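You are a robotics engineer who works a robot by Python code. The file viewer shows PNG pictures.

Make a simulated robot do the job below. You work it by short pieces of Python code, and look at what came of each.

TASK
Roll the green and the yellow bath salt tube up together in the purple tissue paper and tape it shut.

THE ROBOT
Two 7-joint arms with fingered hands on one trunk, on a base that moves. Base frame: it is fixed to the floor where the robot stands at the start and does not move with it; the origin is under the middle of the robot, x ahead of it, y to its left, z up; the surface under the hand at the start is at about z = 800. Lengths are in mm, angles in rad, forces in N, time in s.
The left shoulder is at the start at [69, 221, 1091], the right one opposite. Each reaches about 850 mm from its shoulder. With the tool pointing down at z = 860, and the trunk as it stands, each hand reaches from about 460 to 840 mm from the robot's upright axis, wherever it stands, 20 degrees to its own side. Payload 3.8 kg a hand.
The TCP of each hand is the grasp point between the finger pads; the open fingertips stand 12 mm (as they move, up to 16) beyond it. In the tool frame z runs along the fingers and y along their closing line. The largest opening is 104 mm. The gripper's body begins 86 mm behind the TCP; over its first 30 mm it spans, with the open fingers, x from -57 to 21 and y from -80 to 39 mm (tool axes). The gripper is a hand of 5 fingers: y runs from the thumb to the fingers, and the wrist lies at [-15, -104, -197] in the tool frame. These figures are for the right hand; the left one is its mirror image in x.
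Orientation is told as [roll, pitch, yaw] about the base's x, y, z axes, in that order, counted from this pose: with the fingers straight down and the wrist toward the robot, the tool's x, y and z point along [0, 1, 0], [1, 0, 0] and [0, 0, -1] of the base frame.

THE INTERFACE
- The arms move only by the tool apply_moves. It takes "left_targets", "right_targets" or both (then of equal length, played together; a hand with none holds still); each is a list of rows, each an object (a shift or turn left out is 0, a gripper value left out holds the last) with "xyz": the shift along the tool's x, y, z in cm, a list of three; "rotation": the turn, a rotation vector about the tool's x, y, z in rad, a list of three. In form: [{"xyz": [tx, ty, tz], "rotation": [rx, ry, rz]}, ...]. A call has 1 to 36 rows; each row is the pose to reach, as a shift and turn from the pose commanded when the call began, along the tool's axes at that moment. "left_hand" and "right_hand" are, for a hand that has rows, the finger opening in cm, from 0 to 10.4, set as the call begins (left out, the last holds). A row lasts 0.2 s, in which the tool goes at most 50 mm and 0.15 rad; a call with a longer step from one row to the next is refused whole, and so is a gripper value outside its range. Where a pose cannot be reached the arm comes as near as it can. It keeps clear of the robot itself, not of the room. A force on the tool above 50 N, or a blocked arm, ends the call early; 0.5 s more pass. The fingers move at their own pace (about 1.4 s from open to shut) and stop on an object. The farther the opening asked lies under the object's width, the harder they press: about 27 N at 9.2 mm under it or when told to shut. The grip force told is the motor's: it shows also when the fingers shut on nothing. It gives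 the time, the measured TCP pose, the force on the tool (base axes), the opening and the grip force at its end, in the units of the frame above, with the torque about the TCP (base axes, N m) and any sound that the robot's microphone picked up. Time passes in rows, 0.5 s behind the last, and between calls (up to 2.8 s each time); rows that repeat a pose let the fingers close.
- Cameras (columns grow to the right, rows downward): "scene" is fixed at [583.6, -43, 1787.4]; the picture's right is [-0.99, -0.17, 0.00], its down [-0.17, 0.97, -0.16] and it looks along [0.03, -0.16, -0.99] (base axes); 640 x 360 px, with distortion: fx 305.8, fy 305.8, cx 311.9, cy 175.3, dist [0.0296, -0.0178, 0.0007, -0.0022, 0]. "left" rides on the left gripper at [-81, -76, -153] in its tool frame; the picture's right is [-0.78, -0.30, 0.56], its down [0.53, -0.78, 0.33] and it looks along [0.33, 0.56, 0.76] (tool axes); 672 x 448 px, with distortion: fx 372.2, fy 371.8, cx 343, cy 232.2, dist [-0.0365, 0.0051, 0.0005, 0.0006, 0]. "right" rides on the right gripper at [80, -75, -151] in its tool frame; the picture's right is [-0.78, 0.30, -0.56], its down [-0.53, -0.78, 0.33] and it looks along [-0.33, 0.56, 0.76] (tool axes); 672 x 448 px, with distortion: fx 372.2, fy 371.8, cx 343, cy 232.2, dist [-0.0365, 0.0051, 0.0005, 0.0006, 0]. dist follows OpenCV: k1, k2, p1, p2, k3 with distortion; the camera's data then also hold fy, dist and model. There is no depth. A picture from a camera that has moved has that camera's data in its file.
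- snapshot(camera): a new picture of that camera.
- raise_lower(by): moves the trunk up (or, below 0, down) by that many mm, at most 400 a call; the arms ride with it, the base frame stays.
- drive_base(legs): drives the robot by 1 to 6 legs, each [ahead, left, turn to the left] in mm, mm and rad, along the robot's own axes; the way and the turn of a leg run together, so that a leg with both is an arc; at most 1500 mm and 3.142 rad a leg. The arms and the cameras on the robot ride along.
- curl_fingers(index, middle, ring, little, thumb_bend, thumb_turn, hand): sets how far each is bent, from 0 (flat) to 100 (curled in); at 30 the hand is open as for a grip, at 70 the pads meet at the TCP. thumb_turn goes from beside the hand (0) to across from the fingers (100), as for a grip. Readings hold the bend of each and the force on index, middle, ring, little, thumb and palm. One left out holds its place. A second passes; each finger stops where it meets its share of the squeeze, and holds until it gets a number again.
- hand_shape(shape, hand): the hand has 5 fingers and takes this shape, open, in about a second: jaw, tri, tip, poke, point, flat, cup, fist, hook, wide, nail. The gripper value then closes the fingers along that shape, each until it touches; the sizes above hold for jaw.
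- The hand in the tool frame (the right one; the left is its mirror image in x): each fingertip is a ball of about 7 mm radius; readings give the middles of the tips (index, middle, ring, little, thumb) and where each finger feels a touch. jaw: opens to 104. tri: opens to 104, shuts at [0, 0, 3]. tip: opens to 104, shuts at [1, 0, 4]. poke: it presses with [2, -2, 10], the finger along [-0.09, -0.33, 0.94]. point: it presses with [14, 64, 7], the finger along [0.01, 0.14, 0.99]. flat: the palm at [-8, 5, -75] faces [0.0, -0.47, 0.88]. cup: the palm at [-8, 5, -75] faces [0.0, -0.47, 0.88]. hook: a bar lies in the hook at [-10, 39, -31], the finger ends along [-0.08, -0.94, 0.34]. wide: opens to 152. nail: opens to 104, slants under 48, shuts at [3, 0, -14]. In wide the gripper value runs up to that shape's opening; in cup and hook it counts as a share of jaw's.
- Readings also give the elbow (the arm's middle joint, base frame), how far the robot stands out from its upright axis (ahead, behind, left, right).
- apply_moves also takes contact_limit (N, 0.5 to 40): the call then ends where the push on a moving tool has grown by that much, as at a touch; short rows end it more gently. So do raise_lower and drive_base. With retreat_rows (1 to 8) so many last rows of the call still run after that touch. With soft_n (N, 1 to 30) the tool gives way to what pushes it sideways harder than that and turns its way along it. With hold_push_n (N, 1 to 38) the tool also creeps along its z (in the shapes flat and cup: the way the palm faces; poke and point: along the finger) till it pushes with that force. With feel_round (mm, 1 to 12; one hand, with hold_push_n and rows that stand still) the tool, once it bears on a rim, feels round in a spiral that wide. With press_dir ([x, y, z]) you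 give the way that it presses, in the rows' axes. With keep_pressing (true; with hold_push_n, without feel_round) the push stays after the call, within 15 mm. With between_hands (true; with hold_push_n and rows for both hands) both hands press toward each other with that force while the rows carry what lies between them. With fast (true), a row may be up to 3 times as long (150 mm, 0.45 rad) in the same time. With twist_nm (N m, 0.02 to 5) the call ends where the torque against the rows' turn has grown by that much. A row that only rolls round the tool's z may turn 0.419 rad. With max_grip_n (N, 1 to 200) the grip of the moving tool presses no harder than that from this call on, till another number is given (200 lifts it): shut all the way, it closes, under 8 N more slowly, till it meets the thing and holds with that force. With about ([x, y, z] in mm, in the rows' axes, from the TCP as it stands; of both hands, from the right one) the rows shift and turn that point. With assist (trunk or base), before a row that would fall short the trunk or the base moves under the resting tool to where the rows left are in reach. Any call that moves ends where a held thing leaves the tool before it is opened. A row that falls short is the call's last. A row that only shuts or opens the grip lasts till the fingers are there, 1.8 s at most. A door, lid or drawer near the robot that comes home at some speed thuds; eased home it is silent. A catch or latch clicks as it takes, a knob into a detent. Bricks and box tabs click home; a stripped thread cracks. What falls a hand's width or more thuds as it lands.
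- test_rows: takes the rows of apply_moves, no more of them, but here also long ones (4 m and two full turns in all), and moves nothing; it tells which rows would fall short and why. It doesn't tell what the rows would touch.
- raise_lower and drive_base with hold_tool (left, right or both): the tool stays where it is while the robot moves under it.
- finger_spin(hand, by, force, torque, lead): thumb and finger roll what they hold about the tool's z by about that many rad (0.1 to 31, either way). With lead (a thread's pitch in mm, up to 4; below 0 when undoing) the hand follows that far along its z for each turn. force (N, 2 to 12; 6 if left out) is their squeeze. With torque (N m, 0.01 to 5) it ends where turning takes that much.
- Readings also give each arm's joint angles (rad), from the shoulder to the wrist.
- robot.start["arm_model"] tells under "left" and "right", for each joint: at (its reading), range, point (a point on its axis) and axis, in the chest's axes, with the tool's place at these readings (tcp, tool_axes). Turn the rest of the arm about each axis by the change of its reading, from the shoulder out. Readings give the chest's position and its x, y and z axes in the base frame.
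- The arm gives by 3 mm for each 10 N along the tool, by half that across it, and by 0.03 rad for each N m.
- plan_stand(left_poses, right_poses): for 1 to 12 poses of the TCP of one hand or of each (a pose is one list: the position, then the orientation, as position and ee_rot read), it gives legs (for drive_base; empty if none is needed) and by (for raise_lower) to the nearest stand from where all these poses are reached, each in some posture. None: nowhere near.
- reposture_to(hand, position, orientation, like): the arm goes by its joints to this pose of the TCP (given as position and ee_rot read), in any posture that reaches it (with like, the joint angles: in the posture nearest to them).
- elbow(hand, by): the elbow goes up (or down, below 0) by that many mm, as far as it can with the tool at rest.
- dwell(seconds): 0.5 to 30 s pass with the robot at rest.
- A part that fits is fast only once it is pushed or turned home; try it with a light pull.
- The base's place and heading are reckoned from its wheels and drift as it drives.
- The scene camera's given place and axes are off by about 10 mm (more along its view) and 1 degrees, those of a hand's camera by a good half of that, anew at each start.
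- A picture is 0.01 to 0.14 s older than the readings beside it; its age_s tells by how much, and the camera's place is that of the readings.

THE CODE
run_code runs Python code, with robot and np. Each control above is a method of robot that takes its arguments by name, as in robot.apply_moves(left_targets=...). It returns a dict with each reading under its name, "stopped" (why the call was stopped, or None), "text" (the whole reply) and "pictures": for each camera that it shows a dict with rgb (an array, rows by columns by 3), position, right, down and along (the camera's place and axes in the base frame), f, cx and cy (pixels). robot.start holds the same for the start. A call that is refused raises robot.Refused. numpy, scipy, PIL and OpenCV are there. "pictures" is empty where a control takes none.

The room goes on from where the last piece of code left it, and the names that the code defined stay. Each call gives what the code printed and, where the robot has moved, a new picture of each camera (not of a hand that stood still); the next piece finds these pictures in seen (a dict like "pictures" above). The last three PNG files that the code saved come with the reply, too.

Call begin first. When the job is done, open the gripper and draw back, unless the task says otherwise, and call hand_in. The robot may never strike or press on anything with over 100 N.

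Request:
begin()

```text
The code runs in /workdir/runs/start0.
time_s: 0.0
left_position: [539.2, 139.9, 1123.6]
left_ee_rot: [-0.001, 0.001, 0.0]
left_contact_force: [-0.4, -0.2, 0.4]
left_ft_torque: [0.02, -0.02, 0.01]
left_gripper_width: 103.7
left_gripper_force: 0.0
left_shape: jaw
left_bend: [30.0, 30.0, 30.0, 30.0, 30.0, 97.0]
left_finger forces: [0.1, 0.1, 0.1, 0.0, 0.0, 0.0]
left_fingertips: [[-5.7, 58.3, 3.3], [11.4, 58.8, 4.4], [28.6, 59.4, -0.6], [42.7, 56.7, -19.0], [-0.2, -59.5, 1.9]]
left_joint angles: [1.67, 0.552, -0.717, 1.773, 0.976, -2.011, 0.808]
left_elbow: [329.7, 358.3, 1087.6]
right_position: [479.0, -355.3, 1042.4]
right_ee_rot: [0.0, 0.0, 0.0]
right_contact_force: [-0.8, 0.0, -0.1]
right_ft_torque: [0.02, 0.0, 0.0]
right_gripper_width: 103.8
right_gripper_force: 0.0
right_shape: jaw
right_bend: [30.0, 30.0, 30.0, 30.0, 30.0, 97.0]
right_finger forces: [0.0, 0.0, 0.1, 0.0, 0.0, 0.1]
right_fingertips: [[5.9, 58.4, 2.9], [-11.0, 59.1, 4.2], [-27.7, 59.0, 0.6], [-43.5, 56.7, -18.6], [0.2, -59.1, 1.7]]
right_joint angles: [0.363, 1.737, 0.225, 2.059, 1.574, -1.264, 0.548]
right_elbow: [90.4, -509.4, 1148.4]
trunk travel left (down, up): [-175.0, 281.0]
robot x, y, heading: [1.3, 1.6, 0.001]
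stands out: [617.0, 346.0, 436.0, 579.0]
chest position: [30.0, 0.7, 1099.5]
chest axes: [[0.9785, 0.0, -0.2062], [0.0, 1.0, 0.0001], [0.2062, -0.0001, 0.9785]]
at 0 s; pictures: scene, right, left
```

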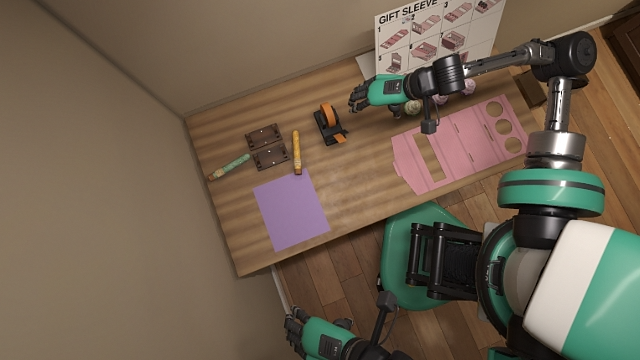

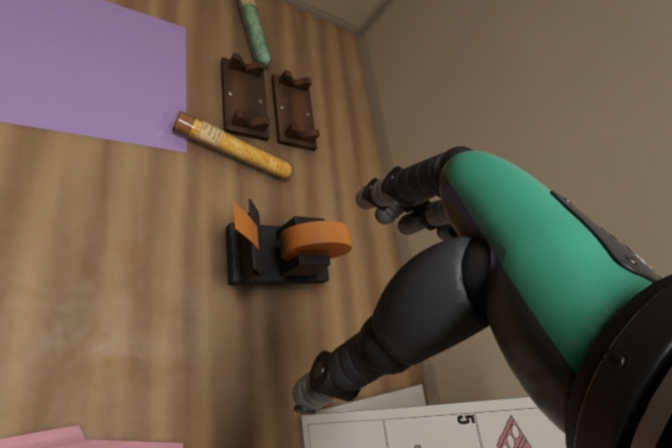

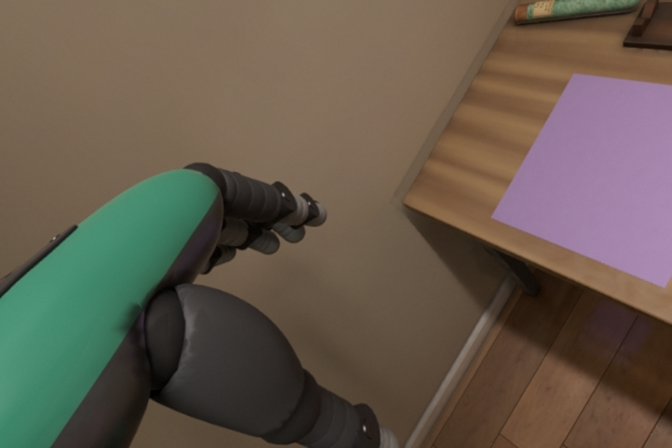

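```python
import json
from PIL import Image
s=robot.start
print([k for k in s.keys()])
print(s['arm_model'])
for k,v in s['pictures'].items():
    print(k,{a:(b if a!='rgb' else b.shape) for a,b in v.items()})
im=Image.fromarray(s['pictures']['scene']['rgb'])
im.crop((170,60,410,290)).resize((1200,1150),Image.BICUBIC).save('a.png')
Image.fromarray(s['pictures']['right']['rgb']).crop((100,0,420,320)).resize((1120,1120),Image.BICUBIC).save('b.png')
im.crop((330,0,570,220)).resize((1200,1100),Image.BICUBIC).save('c.png')
print([m for m in dir(robot) if not m.startswith('_')])
```

```text
['stopped', 'text', 'time_s', 'left_position', 'left_ee_rot', 'left_contact_force', 'left_ft_torque', 'left_gripper_width', 'left_gripper_force', 'left_shape', 'left_bend', 'left_finger forces', 'left_fingertips', 'left_joint angles', 'left_elbow', 'right_position', 'right_ee_rot', 'right_contact_force', 'right_ft_torque', 'right_gripper_width', 'right_gripper_force', 'right_shape', 'right_bend', 'right_finger forces', 'right_fingertips', 'right_joint angles', 'right_elbow', 'trunk travel left (down, up)', 'robot x, y, heading', 'stands out', 'chest position', 'chest axes', 'pictures', 'arm_model']
{'left': {'at': [1.6708, 0.55187, -0.71716, 1.77378, 0.97616, -2.0101, 0.80756], 'range': [[-1.15192, 2.96706], [-0.40143, 2.56563], [-2.56563, 2.56563], [0.03491, 2.51327], [-2.86234, 2.86234], [-2.00713, 2.00713], [-3.00197, 3.00197]], 'point': [[39.7, 152.1, 0.2], [39.7, 221.2, 0.2], [113.9, 267.1, 7.7], [295.0, 357.7, 48.3], [330.7, 301.0, 134.3], [351.0, 155.1, 301.8], [392.4, 155.1, 265.6]], 'axis': [[0.0, -1.0, 0.0001], [-0.1001, 0.0001, 0.995], [-0.8473, -0.5243, -0.0852], [0.459, -0.6418, -0.6143], [-0.0911, 0.6538, -0.7511], [-0.4749, -0.6915, -0.5443], [-0.7535, -0.0001, 0.6575]], 'slides':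 [False, False, False, False, False, False, False], 'tcp': [493.9, 140.1, 130.3], 'tool_axes': [[-0.0003, 1.0, -0.0001], [0.9785, 0.0003, 0.2061], [0.2061, -0.0001, -0.9785]]}, 'right': {'at': [0.36233, 1.73678, 0.22497, 2.06001, 1.57481, -1.26327, 0.54734], 'range': [[-1.15192, 2.96706], [-0.40143, 2.56563], [-2.56563, 2.56563], [0.03491, 2.51327], [-2.86234, 2.86234], [-2.00713, 2.00713], [-3.00197, 3.00197]], 'point': [[39.7, -152.0, 0.2], [39.7, -221.0, 0.2], [34.5, -307.4, 13.8], [47.2, -507.9, 61.7], [137.3, -481.1, 116.8], [307.5, -370.5, 209.2], [349.0, -370.5, 173.0]], 'axis': [[0.0, -1.0, 0.0001], [-0.935, 0.0, -0.3547], [-0.0586, -0.9862, 0.1545], [-0.5496, 0.1611, 0.8197], [0.7631, 0.4961, 0.4142], [0.3421, -0.8538, 0.3923], [0.7535, -0.0001, -0.6574]], 'slides': [False, False, False, False, False, False, False], 'tcp': [450.4, -355.5, 37.7], 'tool_axes': [[0.0, 1.0, -0.0002], [0.9785, 0.0, 0.2062], [0.2062, -0.0002, -0.9785]]}}
scene {'position': array([ 583.6,  -43. , 1787.4]), 'right': array([-0.9852, -0.1712,  0.    ]), 'down': array([-0.1689,  0.9718, -0.1644]), 'along': array([ 0.0281, -0.162 , -0.9864]), 'f': 305.8, 'cx': 311.9, 'cy': 175.3, 'fy': 305.8, 'dist': array([ 0.0296, -0.0178,  0.0007, -0.0022,  0.    ]), 'model': 'radial', 'age_s': 0.089, 'rgb': (360, 640, 3)}
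right {'position': array([ 402.5, -274.5, 1194.2]), 'right': array([ 0.2969, -0.7763,  0.556 ]), 'down': array([-0.7766, -0.5351, -0.3324]), 'along': array([ 0.5556, -0.3331, -0.7619]), 'f': 372.2, 'cx': 343.0, 'cy': 232.2, 'fy': 371.8, 'dist': array([-0.0365,  0.0051,  0.0005,  0.0006,  0.    ]), 'model': 'radial', 'age_s': 0.083, 'rgb': (448, 672, 3)}
left {'position': array([ 465.2,   59.4, 1277.9]), 'right': array([-0.2967, -0.7758, -0.5568]), 'down': array([-0.7779,  0.5346, -0.3303]), 'along': array([ 0.5539,  0.3352, -0.7621]), 'f': 372.2, 'cx': 343.0, 'cy': 232.2, 'fy': 371.8, 'dist': array([-0.0365,  0.0051,  0.0005,  0.0006,  0.    ]), 'model': 'radial', 'age_s': 0.096, 'rgb': (448, 672, 3)}
['Refused', 'start']
at 0 s; pictures: a.png, b.png, c.png
```

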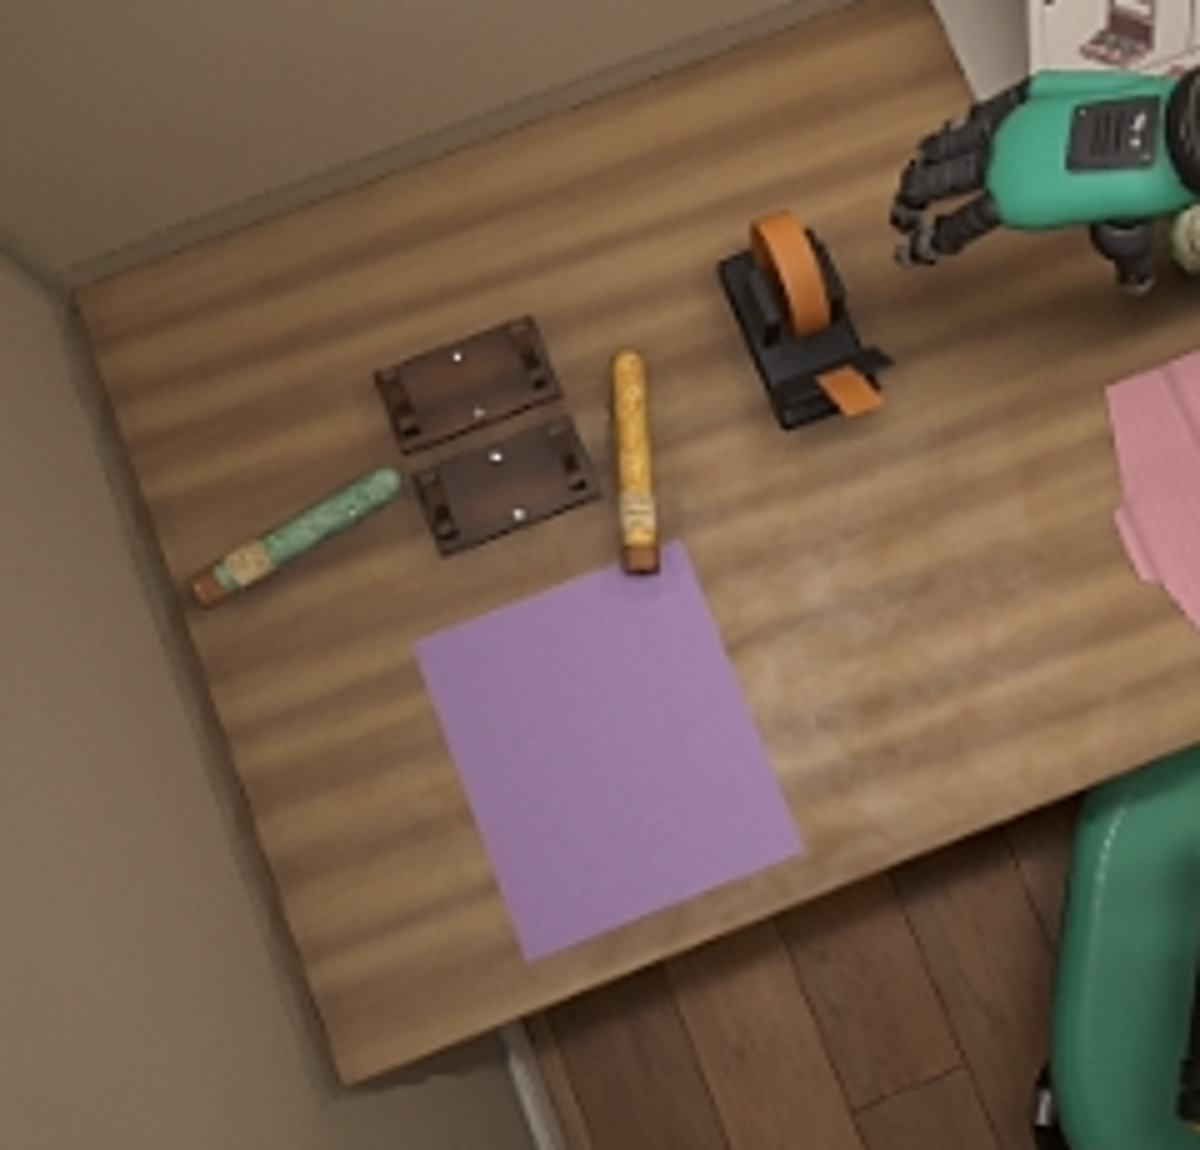

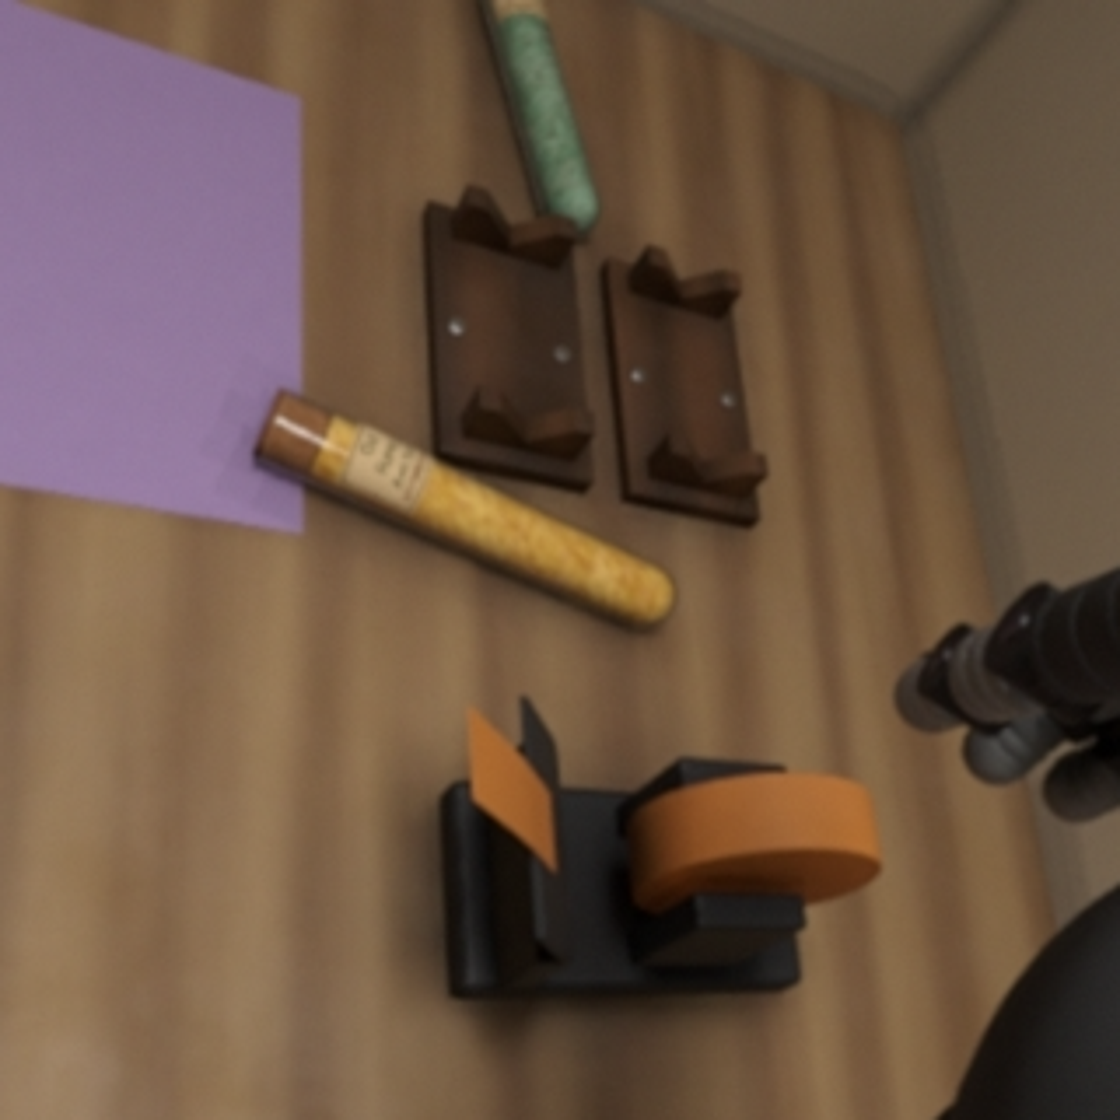

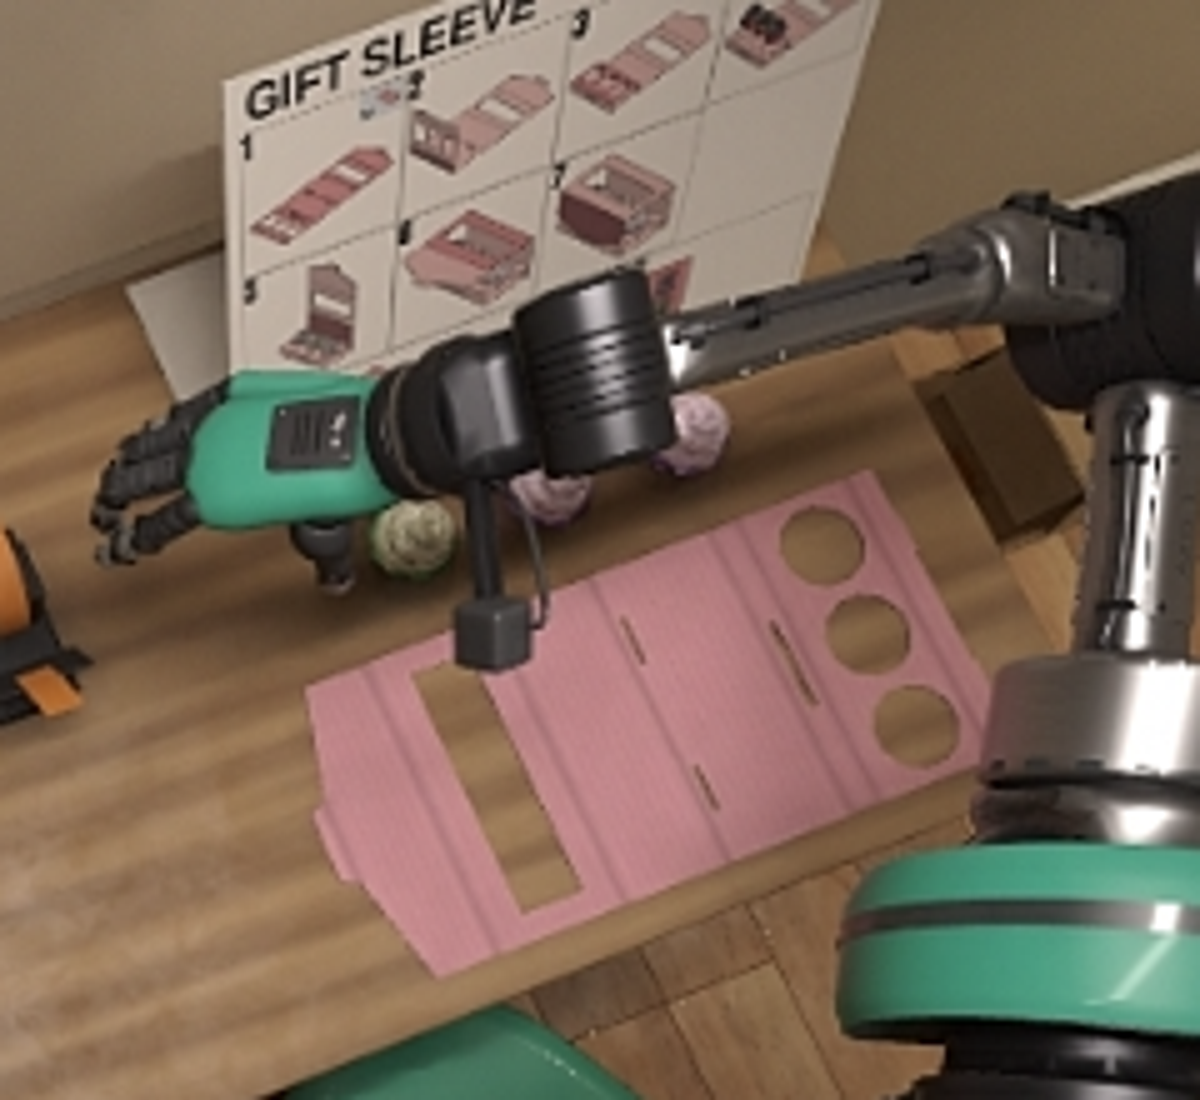

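```python
import cv2
from scipy.spatial.transform import Rotation as Rot
np.set_printoptions(precision=1,suppress=True)
def Kof(p): return np.array([[p['f'],0,p['cx']],[0,p.get('fy',p['f']),p['cy']],[0,0,1.]])
def ray(p,u,v):
    xy=cv2.undistortPoints(np.array([[[u,v]]],float),Kof(p),np.array(p['dist']))[0,0]
    d=xy[0]*np.array(p['right'])+xy[1]*np.array(p['down'])+np.array(p['along'])
    return np.array(p['position'],float),d/np.linalg.norm(d)
def onz(p,u,v,z):
    o,d=ray(p,u,v); return o+d*(z-o[2])/d[2]
def proj(p,X):
    X=np.atleast_2d(np.array(X,float))-p['position']
    c=np.stack([X@p['right'],X@p['down'],X@p['along']],1)
    uv,_=cv2.projectPoints(c,np.zeros(3),np.zeros(3),Kof(p),np.array(p['dist']))
    return uv[:,0]
def tri(*obs):
    A=np.zeros((3,3));b=np.zeros(3);rs=[]
    for p,u,v in obs:
        o,d=ray(p,u,v);M=np.eye(3)-np.outer(d,d);A+=M;b+=M@o;rs.append((o,M))
    X=np.linalg.solve(A,b)
    return X,[round(float(np.linalg.norm(M@(X-o))),1) for o,M in rs]
P0=s['pictures']
sc=P0['scene']
def a2(x,y): return (170+x/5-0.5,60+y/5-0.5)
def b2(x,y): return (100+x/3.5-0.5,y/3.5-0.5)
for n,(x,y) in dict(pFL=(414,643),pFR=(679,540),pNR=(803,850),pNL=(527,962),tabNL=(343,1085),tabFL=(75,290),tabN2=(1100,785),tabF2=(880,0)).items():
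    print(n,onz(sc,*a2(x,y),800))
for n,(x,y) in dict(gcap=(198,594),gend=(400,477),ycap=(641,573),yend=(627,349)).items():
    print(n,onz(sc,*a2(x,y),810))
print('tri FL',tri((sc,*a2(414,643)),(P0['right'],*b2(301,98)),(P0['left'],573,73)))
print('tri FR',tri((sc,*a2(679,540)),(P0['right'],*b2(303,533))))
print('tri NL',tri((sc,*a2(527,962)),(P0['left'],492,217)))
print('tri NR',tri((sc,*a2(803,850)),(P0['left'],665,287)))
print('tabNL',tri((sc,*a2(343,1085)),(P0['left'],403,202)))
for n,(a,b) in dict(t1=((815,376),(557,875)),t2=((848,365),(552,790)),t3=((884,403),(470,708)),t4=((848,417),(472,800))).items():
    pass
print('tape',[tri((sc,*a2(*a)),(P0['right'],*b2(*b))) for a,b in [((815,376),(552,790)),((848,365),(557,875)),((884,403),(472,800)),((848,417),(470,708))]])
```

```text
pFL [ 794.9 -130.6  800. ]
pFR [ 637.6 -227.1  800. ]
pNR [524.8 -43.1 800. ]
pNL [684.1  54.3 800. ]
tabNL [781.5 145.5 800. ]
tabFL [1066.2 -325.9  800. ]
tabN2 [ 344.3 -116.2  800. ]
tabF2 [ 566.1 -628.1  800. ]
gcap [ 935.7 -137.3  810. ]
gend [ 823.9 -235.3  810. ]
ycap [ 657.5 -199.5  810. ]
yend [ 693.5 -346.5  810. ]
tri FL (array([ 797.8, -129.7,  817.2]), [6.4, 6.4, 6.2])
tri FR (array([ 638. , -225.8,  826.5]), [4.0, 4.0])
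tri NL (array([683. ,  56.1, 821.4]), [4.0, 4.0])
tri NR (array([526.7, -41.5, 801.8]), [2.4, 2.4])
tabNL (array([776.3, 145.5, 826.2]), [5.0, 5.0])
tape [(array([ 569.1, -321.8,  900.2]), [0.5, 0.5]), (array([ 550.6, -333.3,  897.5]), [0.9, 0.9]), (array([ 529.2, -299.3,  948. ]), [2.0, 2.0]), (array([ 548.2, -288.8,  946.1]), [2.6, 2.6])]
at 0 s; pictures: none, as the robot has not moved
```

```python
from scipy.optimize import least_squares
R0=np.array([[0,1,0],[1,0,0],[0,0,-1.]]).T
def e2R(e): return Rot.from_euler('xyz',e).as_matrix()@R0
def R2e(R): return Rot.from_matrix(R@R0.T).as_euler('xyz')
def Rx(a): return Rot.from_euler('x',a,degrees=True).as_matrix()
def Ry(a): return Rot.from_euler('y',a,degrees=True).as_matrix()
def Rz(a): return Rot.from_euler('z',a,degrees=True).as_matrix()
TH=-59.0
RT=Rz(TH)   # table frame -> base frame
def toT(p): return RT.T@np.array(p,float)
def toB(p): return RT@np.array(p,float)
AM=s['arm_model']
def fk(h,q):
    m=AM[h];R=np.eye(3);t=np.zeros(3);pts=[]
    for i in range(7):
        p=np.array(m['point'][i]);a=np.array(m['axis'][i]);a=a/np.linalg.norm(a)
        pts.append(R@p+t)
        Ri=Rot.from_rotvec(a*(q[i]-m['at'][i])).as_matrix()
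        t=R@(p-Ri@p)+t;R=R@Ri
    return R@np.array(m['tcp'])+t,R@np.array(m['tool_axes']).T,np.array(pts)
def ik(h,p,R,q0,w=0.3):
    lo,hi=np.array(AM[h]['range']).T
    def f(q):
        P,Q,_=fk(h,q)
        return np.r_[P-p,200*Rot.from_matrix(Q@R.T).as_rotvec(),w*(q-q0)]
    r=least_squares(f,np.clip(q0,lo+.03,hi-.03),bounds=(lo+.02,hi-.02),max_nfev=60)
    return r.x,np.linalg.norm(r.fun[:6])
for n,(x,y,z) in dict(baseF=(380,262,250),baseFL=(395,308,250),baseFR=(395,215,250),pinkL=(393,168,800),pinkNL=(418,195,800),pinkFL=(391,138,800),tabFR=(508,70,800),boardTL=(375,16,1100),tabN=(450,188,800)).items():
    print(n,onz(sc,x,y,z),toT(onz(sc,x,y,z)))
for n,(x,y,z) in dict(gcap=(198,594,811),gend=(400,477,811),ycap=(641,573,811),yend=(627,349,811),cr1=(445,556,808),cr2=(600,495,808),cr3=(528,315,808),cr4=(373,372,808),d1=(785,430,815),d2=(718,262,815)).items():
    print(n,toT(onz(sc,*a2(x,y),z)))
print(toT([569,-322,900]),toT([529,-299,948]))
for h in ['left','right']:
    print(fk(h,np.zeros(7)))
```

```text
baseF [228.4  68.  250. ] [ 59.3 230.8 250. ]
baseFL [130.7 263.4 250. ] [-158.4  247.7  250. ]
baseFR [ 185. -169.  250.] [240.1  71.5 250. ]
pinkL [ 353.4 -274.8  800. ] [417.5 161.4 800. ]
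pinkNL [ 262.5 -200.4  800. ] [307.  121.8 800. ]
pinkFL [ 373.  -374.8  800. ] [513.4 126.7 800. ]
tabFR [   7.8 -683.9  800. ] [ 590.2 -345.5  800. ]
boardTL [ 517.1 -577.5 1100. ] [ 761.3  145.8 1100. ]
tabN [ 163.3 -240.9  800. ] [290.6  15.9 800. ]
gcap [599.4 731.1 811. ]
gend [625.7 585.  811. ]
ycap [509.5 460.8 811. ]
yend [653.8 416.1 811. ]
cr1 [566.4 575.5 808. ]
cr2 [568.2 467.5 808. ]
cr3 [700.6 469.2 808. ]
cr4 [700.4 578.3 808. ]
d1 [563.7 339.2 815. ]
d2 [687.1 338.4 815. ]
[569.1 321.9 900. ] [528.7 299.4 948. ]
(array([   4.7,  206. , -840.2]), array([[ 0. ,  0.8, -0.6],
       [ 1. , -0. ,  0. ],
       [ 0. , -0.6, -0.8]]), array([[  39.7,  152.1,    0.2],
       [  39.7,  221.2,    0.2],
       [  39.8,  221.2,  -87.4],
       [  69.4,  221.1, -291.8],
       [  39.8,  221.2, -396.7],
       [  39.9,  221.1, -619.8],
       [  39.9,  221.1, -674.8]]))
(array([   4.7, -206.1, -840.2]), array([[ 0. ,  0.8, -0.6],
       [ 1. , -0. , -0. ],
       [-0. , -0.6, -0.8]]), array([[  39.7, -152. ,    0.2],
       [  39.7, -221. ,    0.2],
       [  39.7, -221.1,  -87.4],
       [  69.3, -221.1, -291.8],
       [  39.8, -221.1, -396.7],
       [  39.9, -221.1, -619.7],
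       [  39.9, -221.1, -674.8]]))
at 0 s; pictures: none, as the robot has not moved
```

```python
last=s
def show(r,hs=('left','right')):
    print('t',r['time_s'],'stopped:',r['stopped'],'| base',r.get('robot x, y, heading'),'chest',r.get('chest position'))
    for h in hs:
        if h+'_position' not in r: continue
        R=RT.T@e2R(r[h+'_ee_rot'])
        print(' ',h,'T',toT(r[h+'_position']),'rpy',np.degrees(R2e(R)),'F',toT(r[h+'_contact_force']),'w',r[h+'_gripper_width'],'gf',r[h+'_gripper_force'],'ff',r[h+'_finger forces'],'elb',toT(r[h+'_elbow']),'q',r[h+'_joint angles'])
r=robot.drive_base(legs=[[-103,171,0],[0,0,-1.03],[0,250,0]])
print(r['text']);show(r);last=r
```

```text
time_s: 6.3
left_position: [504.6, -106.7, 1124.6]
left_ee_rot: [0.0, 0.001, -1.039]
left_contact_force: [0.7, 0.4, -0.2]
left_ft_torque: [-0.04, 0.02, -0.04]
left_gripper_width: 103.7
left_gripper_force: 0.0
left_shape: jaw
left_bend: [30.0, 30.0, 30.0, 30.0, 30.0, 97.0]
left_finger forces: [0.0, 0.0, 0.1, 0.0, 0.0, 0.0]
left_fingertips: [[-5.7, 58.3, 3.3], [11.4, 58.8, 4.4], [28.6, 59.4, -0.6], [42.7, 56.7, -19.0], [-0.2, -59.5, 1.9]]
left_joint angles: [1.67, 0.552, -0.717, 1.775, 0.976, -2.011, 0.808]
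left_elbow: [586.8, 184.1, 1086.9]
right_position: [48.0, -304.6, 1042.9]
right_ee_rot: [0.001, 0.001, -1.039]
right_contact_force: [-0.3, -0.7, -0.6]
right_ft_torque: [-0.04, -0.02, 0.0]
right_gripper_width: 103.8
right_gripper_force: 0.2
right_shape: jaw
right_bend: [30.0, 30.0, 30.0, 30.0, 30.0, 97.0]
right_finger forces: [0.0, 0.0, 0.1, 0.1, 0.1, 0.0]
right_fingertips: [[5.9, 58.4, 2.9], [-11.0, 59.1, 4.2], [-27.7, 59.0, 0.6], [-43.5, 56.7, -18.6], [0.2, -59.1, 1.7]]
right_joint angles: [0.361, 1.738, 0.227, 2.059, 1.576, -1.262, 0.546]
right_elbow: [-283.3, -46.7, 1151.0]
trunk travel left (down, up): [-175.0, 281.0]
robot x, y, heading: [108.0, 286.7, -1.04]
stands out: [616.0, 349.0, 437.0, 578.0]
chest position: [124.8, 262.5, 1098.7]
chest axes: [[0.4955, -0.8438, -0.2062], [0.8622, 0.5066, -0.0009], [0.1052, -0.1773, 0.9785]]
t 6.3 stopped: None | base [108.0, 286.7, -1.04] chest [124.8, 262.5, 1098.7]
  left T [ 351.3  377.6 1124.6] rpy [-0.   0.1 -0.5] F [ 0.   0.8 -0.2] w 103.7 gf 0.0 ff [0.0, 0.0, 0.1, 0.0, 0.0, 0.0] elb [ 144.4  597.8 1086.9] q [1.67, 0.552, -0.717, 1.775, 0.976, -2.011, 0.808]
  right T [ 285.8 -115.7 1042.9] rpy [ 0.1  0.1 -0.5] F [ 0.4 -0.6 -0.6] w 103.8 gf 0.2 ff [0.0, 0.0, 0.1, 0.1, 0.1, 0.0] elb [-105.9 -266.9 1151. ] q [0.361, 1.738, 0.227, 2.059, 1.576, -1.262, 0.546]
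at 6 s; pictures: scene, right, left
```

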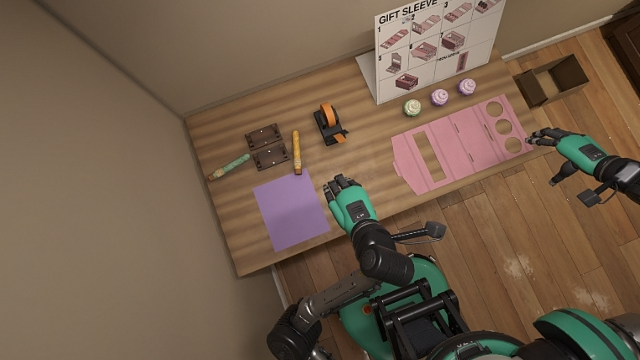

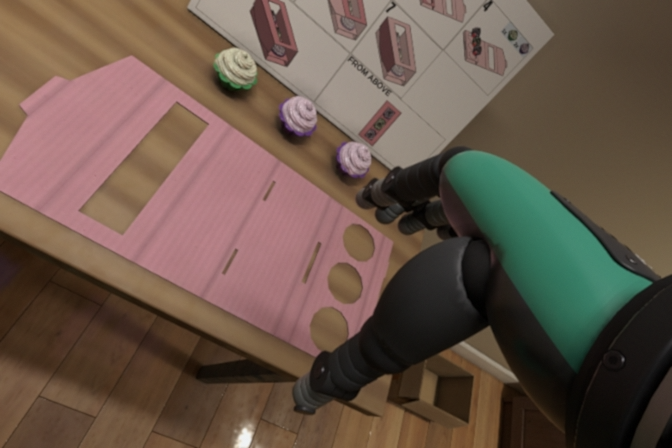

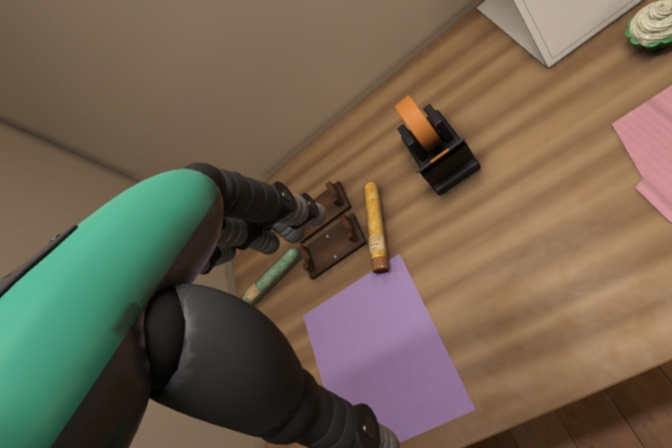

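```python
from scipy.spatial.transform import Slerp
CMD={}
def meas(h,r=None):
    r=r or last
    return toT(r[h+'_position']),RT.T@e2R(r[h+'_ee_rot'])
def sync(hs=('left','right')):
    for h in hs: CMD[h]=meas(h)
def ori(roll=0,pitch=0,yaw=0): return Rz(yaw)@Ry(pitch)@Rx(roll)@R0
def Tp(p):
    q=dict(p)
    for k in ('position','right','down','along'): q[k]=toT(p[k])
    return q
def interp(start,wps,step=30,astep=7):
    out=[];p0,Ra=start
    for p,Rb in wps:
        p=p0 if p is None else np.array(p,float);Rb=Ra if Rb is None else Rb
        rv=Rot.from_matrix(Rb@Ra.T).as_rotvec()
        n=max(1,int(np.ceil(np.linalg.norm(p-p0)/step)),int(np.ceil(np.degrees(np.linalg.norm(rv))/astep)))
        for i in range(1,n+1):
            out.append((p0+(p-p0)*i/n,Rot.from_rotvec(rv*i/n).as_matrix()@Ra))
        p0,Ra=p,Rb
    return out
def rows(start,poses):
    p0,Ra=start
    return [dict(xyz=[float(x) for x in Ra.T@(p-p0)/10],rotation=[float(x) for x in Rot.from_matrix(Ra.T@R).as_rotvec()]) for p,R in poses]
def upd(r):
    global last
    last={**last,**r}
    return r
def play(d,w=None,quiet=False,**kw):
    n=max(len(v) for v in d.values())
    d={h:list(v)+[v[-1]]*(n-len(v)) for h,v in d.items()}
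    for i in range(0,n,36):
        a={}
        for h,v in d.items():
            a[h+'_targets']=rows(CMD[h],v[i:i+36])
            if w and h in w and i==0: a[h+'_hand']=w[h]/10
        r=upd(robot.apply_moves(**a,**kw))
        for h,v in d.items():
            CMD[h]=v[i:i+36][-1]
            e=np.linalg.norm(meas(h)[0]-CMD[h][0]);ea=np.degrees(np.linalg.norm(Rot.from_matrix(meas(h)[1]@CMD[h][1].T).as_rotvec()))
            if r['stopped'] or e>8 or ea>4 or 'hold_push_n' in kw or 'soft_n' in kw:
                if not r['stopped'] and 'hold_push_n' not in kw: print('!! off by',e,ea)
                sync([h])
        if r['stopped']: break
    extra=[l for l in r['text'].split('\n') if l.split(':')[0] not in KNOWN]
    if extra: print('TXT',extra)
    if not quiet: show(r,list(d))
    return r
KNOWN=set(s.keys())
def go(h,*wps,step=30,astep=7,w=None,hold=0,**kw):
    ps=interp(CMD[h],wps,step,astep);ps+= [ps[-1]]*hold
    return play({h:ps},None if w is None else {h:w},**kw)
def test(h,*wps):
    ps=interp(CMD[h],wps,60,15)[:36]
    r=robot.test_rows(**{h+'_targets':rows(CMD[h],ps)});print(r['text']);return r
def snap(c): 
    r=robot.snapshot(camera=c);return Tp(r['pictures'][c])
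def crop(p,box,name,k=3,grid=0):
    im=Image.fromarray(p['rgb']).crop(box);im=im.resize((int(im.width*k),int(im.height*k)),Image.BICUBIC)
    if grid:
        from PIL import ImageDraw
        d=ImageDraw.Draw(im)
        for x in range(-(-box[0]//grid)*grid,box[2],grid):
            X=(x+.5-box[0])*k;d.line([X,0,X,8],fill='yellow');d.text((X+2,8),str(x),fill='yellow')
        for y in range(-(-box[1]//grid)*grid,box[3],grid):
            Y=(y+.5-box[1])*k;d.line([0,Y,8,Y],fill='yellow');d.text((10,Y-5),str(y),fill='yellow')
    im.save(name)
PIC={}
PIC['L0']=Tp(seen['left']);PIC['S0']=Tp(seen['scene'])
sync()
test('left',([400,380,960],ori()))
```

```text
every row is in reach
left fingertips at the last pose, as now bent (base frame): [[557.0, -200.0, 957.0], [572.0, -192.0, 956.0], [587.0, -184.0, 960.0], [598.0, -174.0, 979.0], [502.0, -97.0, 958.0]]
at 6 s; pictures: scene
```

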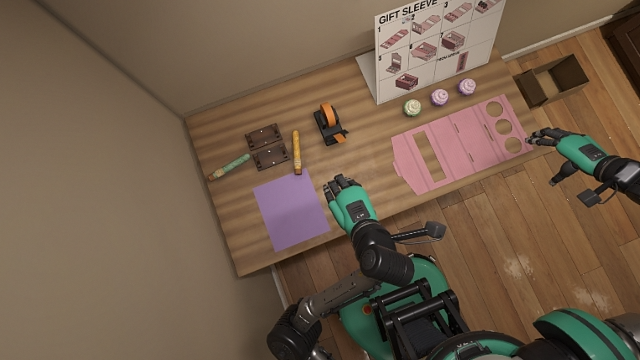

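```python
r=go('left',([400,430,980],ori()))
PIC['L1']=Tp(r['pictures']['left'])
r=go('left',([420,520,930],ori()))
PIC['L2']=Tp(r['pictures']['left'])
crop(PIC['L1'],(200,0,672,448),'a.png',2.5,20)
crop(PIC['L2'],(200,0,672,448),'b.png',2.5,20)
```

```text
TXT ["left joints allow a turn about the tool's z of: [2.269, -2.269]"]
t 8.0 stopped: None | base [107.6, 286.5, -1.04] chest [125.0, 262.1, 1097.7]
  left T [401.3 429.6 979.3] rpy [ 0.1  0.2 -0.1] F [ 0.1 -0.6 -0.3] w 103.7 gf 0.1 ff [0.1, 0.0, 0.0, 0.0, 0.1, 0.1] elb [  90.1  668.2 1047.7] q [1.48, 0.85, -0.949, 1.836, 0.979, -1.567, 0.801]
Traceback (most recent call last):
  File "code6", line 3, in <module>
    PIC['L1']=Tp(r['pictures']['left'])
                 ~~~~~~~~~~~~~^^^^^^^^
KeyError: 'left'
at 8 s; pictures: scene, left
```

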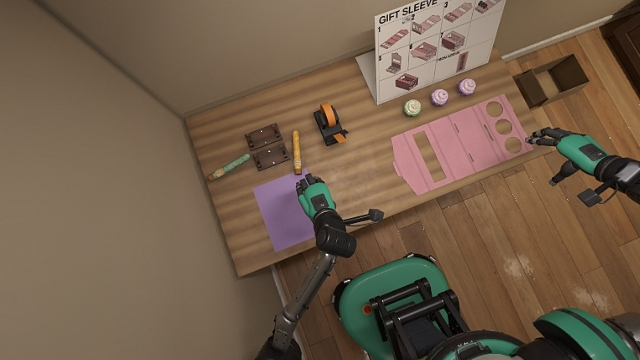

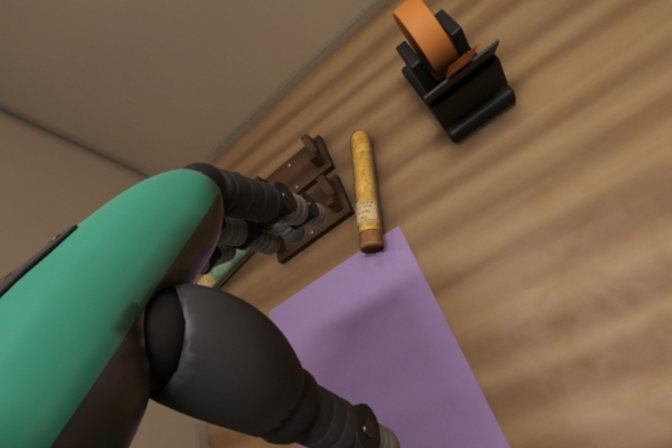

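```python
PIC['L1']=Tp(seen['left'])
KNOWN|={"left joints allow a turn about the tool's z of","right joints allow a turn about the tool's z of"}
def chest(r=None):
    r=r or last
    return toT(r['chest position']),RT.T@np.array(r['chest axes']).T
def ikT(h,p,R,q0=None,ch=None,w=0.3):
    c,C=ch or chest()
    q0=np.array(last[h+'_joint angles'] if q0 is None else q0,float)
    q,e=ik(h,C.T@(np.array(p)-c),C.T@R,q0,w)
    pts=fk(h,q)[2]@C.T+c
    return q,e,pts
def swivel(h,p,R,ch=None,n=12):
    out=[]
    rng=np.random.default_rng(0);lo,hi=np.array(AM[h]['range']).T
    for i in range(n):
        q0=np.array([rng.uniform(0,2),rng.uniform(-.2,1.8),rng.uniform(-1.5,1.5),rng.uniform(.8,2.2),rng.uniform(-2,2),rng.uniform(-1.5,1.5),rng.uniform(-2,2)])
        q,e,pts=ikT(h,p,R,q0,ch)
        if e<2: out.append((pts[3][1],np.round(q,2).tolist(),pts[3],pts[5]))
    for o in sorted(out,key=lambda o:o[0]): print(o[1],'elb',o[2],'wr',o[3])
swivel('left',*CMD['left'])
r=upd(robot.elbow(hand='left',by=-100));show(r,['left'])
```

```text
[1.04, -0.38, 0.23, 1.84, -0.44, -1.91, -0.32] elb [100.8 358.1 926.2] wr [ 295.5  445.  1177.3]
[1.0, -0.14, 0.06, 1.84, -0.17, -1.97, -0.09] elb [107.4 420.4 908.1] wr [ 295.5  445.  1177.3]
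[1.03, 0.23, -0.19, 1.84, 0.27, -1.96, 0.27] elb [110.1 520.6 915.8] wr [ 295.5  445.  1177.3]
[1.06, 0.36, -0.29, 1.84, 0.42, -1.92, 0.39] elb [108.7 554.6 929.2] wr [ 295.5  445.  1177.3]
[-0.34, 2.55, 0.52, 1.84, 1.73, -0.71, 1.01] elb [  35.3  613.2 1288.9] wr [ 295.5  445.  1177.3]
[-0.42, 2.45, 0.64, 1.84, 1.63, -0.81, 1.02] elb [  40.9  633.9 1266.6] wr [ 295.5  445.  1177.3]
[1.31, 0.74, -0.72, 1.84, -2.29, 1.68, -2.42] elb [  96.2  644.2 1006.7] wr [ 295.4  445.  1177.2]
[1.39, 0.8, -0.83, 1.84, 0.91, -1.63, 0.76] elb [  92.9  655.1 1024.7] wr [ 295.5  445.  1177.3]
[1.56, 0.88, -1.05, 1.84, -2.12, 1.52, -2.3] elb [  86.1  670.5 1059.9] wr [ 295.4  445.  1177.2]
[1.79, 0.94, -1.33, 1.84, -2.0, 1.4, -2.24] elb [  78.3  679.9 1098.8] wr [ 295.4  445.  1177.2]
[2.04, 0.95, -1.64, 1.84, 1.24, -1.28, 0.95] elb [  70.1  681.9 1138. ] wr [ 295.5  445.  1177.3]
t 9.2 stopped: None | base [107.6, 286.5, -1.04] chest [124.9, 262.1, 1098.0]
  left T [399.9 429.3 979.1] rpy [-0.1  0.1 -0.1] F [ 0.1 -0.2  0. ] w 103.7 gf 0.1 ff [0.0, 0.1, 0.0, 0.0, 0.1, 0.1] elb [107.3 587.2 946.9] q [1.107, 0.48, -0.396, 1.836, 0.559, -1.861, 0.497]
at 9 s; pictures: scene
```

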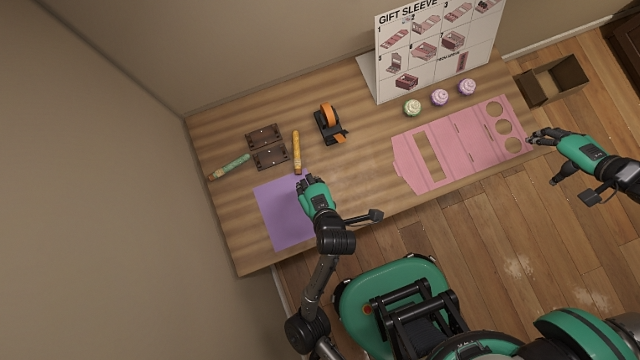

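```python
r=go('left',([420,500,930],ori()))
PIC['L2']=snap('left')
if toT(r['left_elbow'])[1]<650:
    r=go('left',([440,580,900],ori()))
    PIC['L3']=snap('left')
    crop(PIC['L3'],(200,0,672,448),'b.png',2.5,20)
crop(PIC['L2'],(200,0,672,448),'a.png',2.5,20)
```

```text
t 10.4 stopped: None | base [107.6, 286.5, -1.04] chest [124.9, 262.2, 1098.1]
  left T [419.9 500.4 929.6] rpy [ 0.1  0.2 -0.2] F [-0.2  0.4  0.3] w 103.7 gf 0.1 ff [0.1, 0.1, 0.0, 0.1, 0.1, 0.0] elb [ 71.5 620.1 931.8] q [0.963, 0.599, -0.3, 1.77, 0.604, -1.679, 0.367]
t 11.5 stopped: None | base [107.6, 286.5, -1.04] chest [124.9, 262.2, 1098.0]
  left T [440.8 580.2 900.1] rpy [-0.1  0.2 -0.2] F [ 0.8 -0.1 -0.6] w 103.7 gf 0.1 ff [0.0, 0.1, 0.0, 0.0, 0.0, 0.1] elb [ 56.5 641.1 935.1] q [0.911, 0.681, -0.211, 1.606, 0.674, -1.525, 0.192]
at 11 s; pictures: scene, left, b.png, a.png
```

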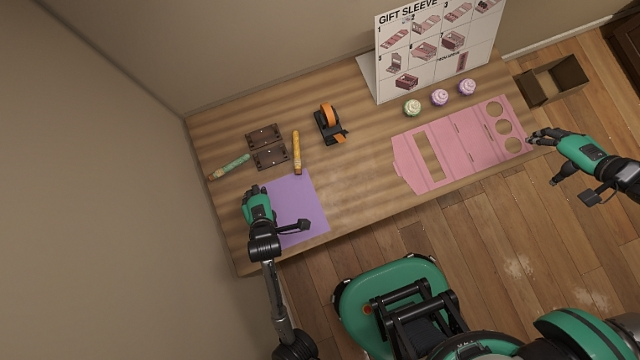

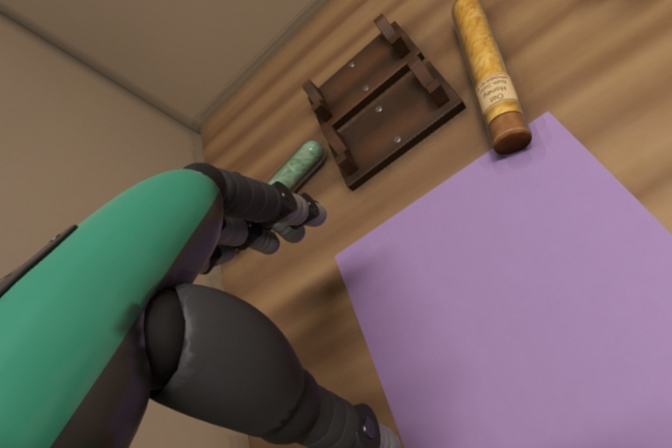

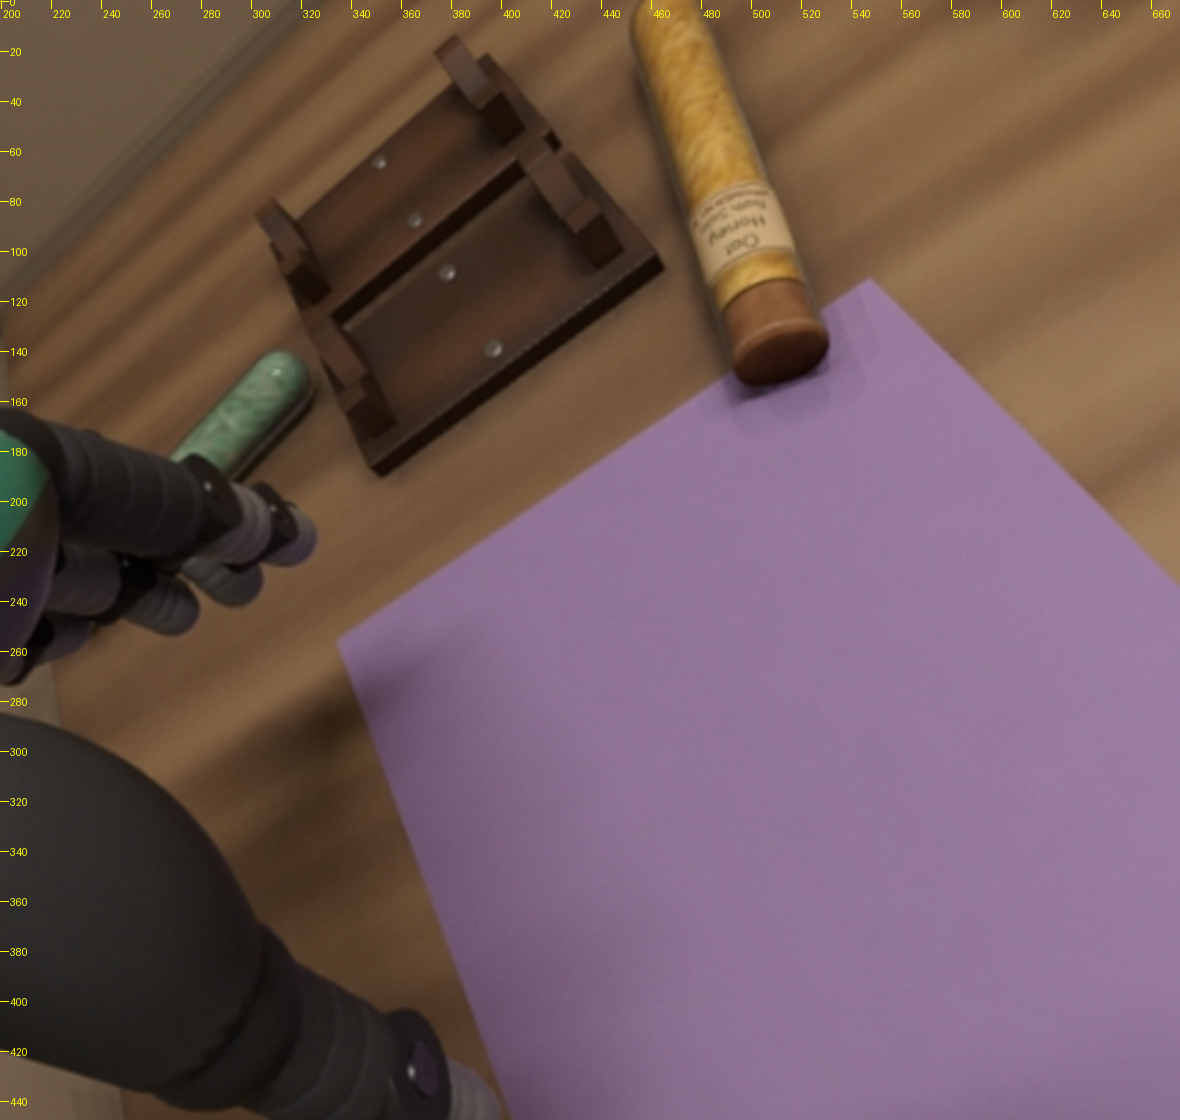

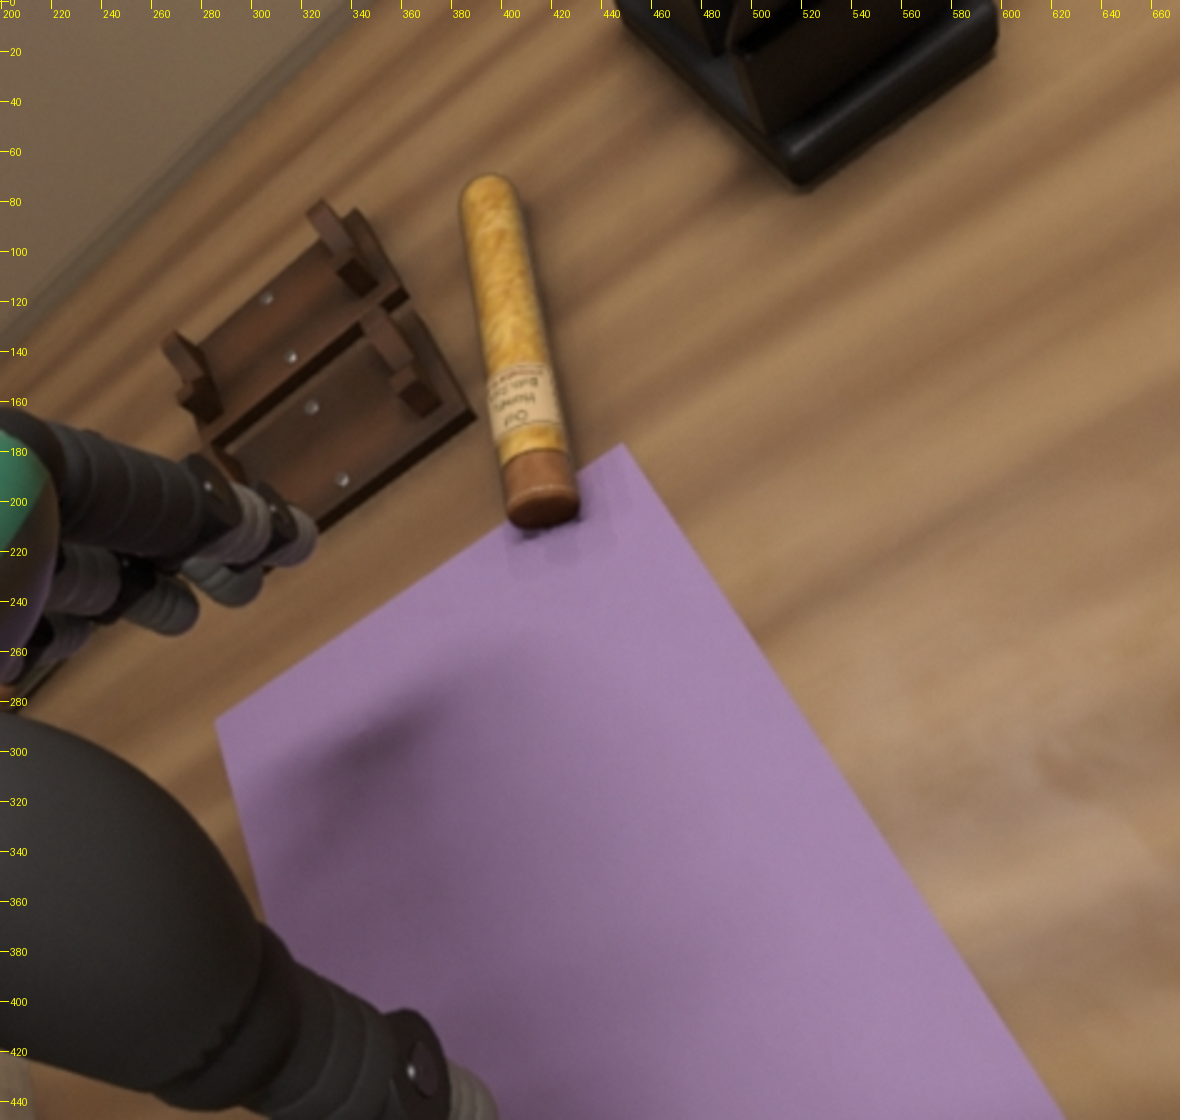

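```python
L0,L1,L2,L3=[PIC[k] for k in ('L0','L1','L2','L3')]
def c25(x,y): return (200+x/2.5-.5,y/2.5-.5)
obs={'FL':[(L0,303.5,315),(L1,269,311),(L2,*c25(214,720)),(L3,*c25(337,639))],
'FR':[(L0,399.5,254),(L1,398.5,226),(L2,*c25(623,442)),(L3,*c25(870,277))],
's1':[(L2,*c25(342,480)),(L3,*c25(493,349))],
's2':[(L2,*c25(311,407)),(L3,*c25(447,272))],
's3':[(L2,*c25(291,357)),(L3,*c25(415,220))],
's4':[(L2,*c25(266,298)),(L3,*c25(379,161))],
'ycap':[(L2,*c25(543,507)),(L3,*c25(781,355)),(L1,372,248)],
}
for k,o in obs.items(): print(k,tri(*o),[onz(*a,800) for a in o])
print('NR',onz(L0,475,409,800))
print('yend',onz(L2,*c25(488,200),811),onz(L1,360,139,811),onz(L0,371,188,811))
print('gend',onz(L3,*c25(281,381),811),onz(L0,292,256,811))
tips=np.array(last['left_fingertips']);p,R=meas('left')
print(proj(L3,tips@R.T+p))
print(c25(288,537),c25(233,580),c25(172,608))
print('wall',onz(L3,203,135,800),onz(L3,225,290,800),onz(L3,330,0,800))
```

```text
FL (array([530.6, 624.4, 801.2]), [1.2, 0.7, 0.7, 0.9]) [array([532. , 624.3, 800. ]), array([531.9, 626.3, 800. ]), array([531.1, 626. , 800. ]), array([530.3, 624.6, 800. ])]
FR (array([526.4, 428.8, 808.8]), [1.2, 0.3, 0.8, 0.8]) [array([532.5, 431.7, 800. ]), array([531.9, 431.3, 800. ]), array([531.9, 428.4, 800. ]), array([531.3, 426.4, 800. ])]
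s1 (array([583. , 525.9, 814.4]), [0.1, 0.1]) [array([596. , 531.7, 800. ]), array([596.1, 527.5, 800. ])]
s2 (array([624.8, 525.6, 816.5]), [0.3, 0.3]) [array([642.7, 532.4, 800. ]), array([642.7, 527.4, 800. ])]
s3 (array([658.9, 525.8, 816.1]), [0.0, 0.0]) [array([678. , 532.3, 800. ]), array([679. , 527.6, 800. ])]
s4 (array([701.5, 525.8, 817. ]), [0.2, 0.2]) [array([724.9, 532.9, 800. ]), array([725.7, 527.7, 800. ])]
ycap (array([513.7, 460.7, 820.9]), [0.7, 1.0, 0.6]) [array([528. , 463.6, 800. ]), array([526.1, 457.5, 800. ]), array([527. , 468.7, 800. ])]
NR [308.5 430.5 800. ]
yend [663.  419.3 811. ] [660.7 422.9 811. ] [657.9 423.5 811. ]
gend [641.3 604.2 811. ] [638.1 607.4 811. ]
[[321.3 207.8]
 [300.8 223.5]
 [274.8 235.1]
 [236.7 241.3]
 [383.5 422.4]]
(314.7, 214.3) (292.7, 231.5) (268.3, 242.7)
wall [834.  761.5 800. ] [571.2 761.3 800. ] [859.8 508.7 800. ]
at 11 s; pictures: none, as the robot has not moved
```

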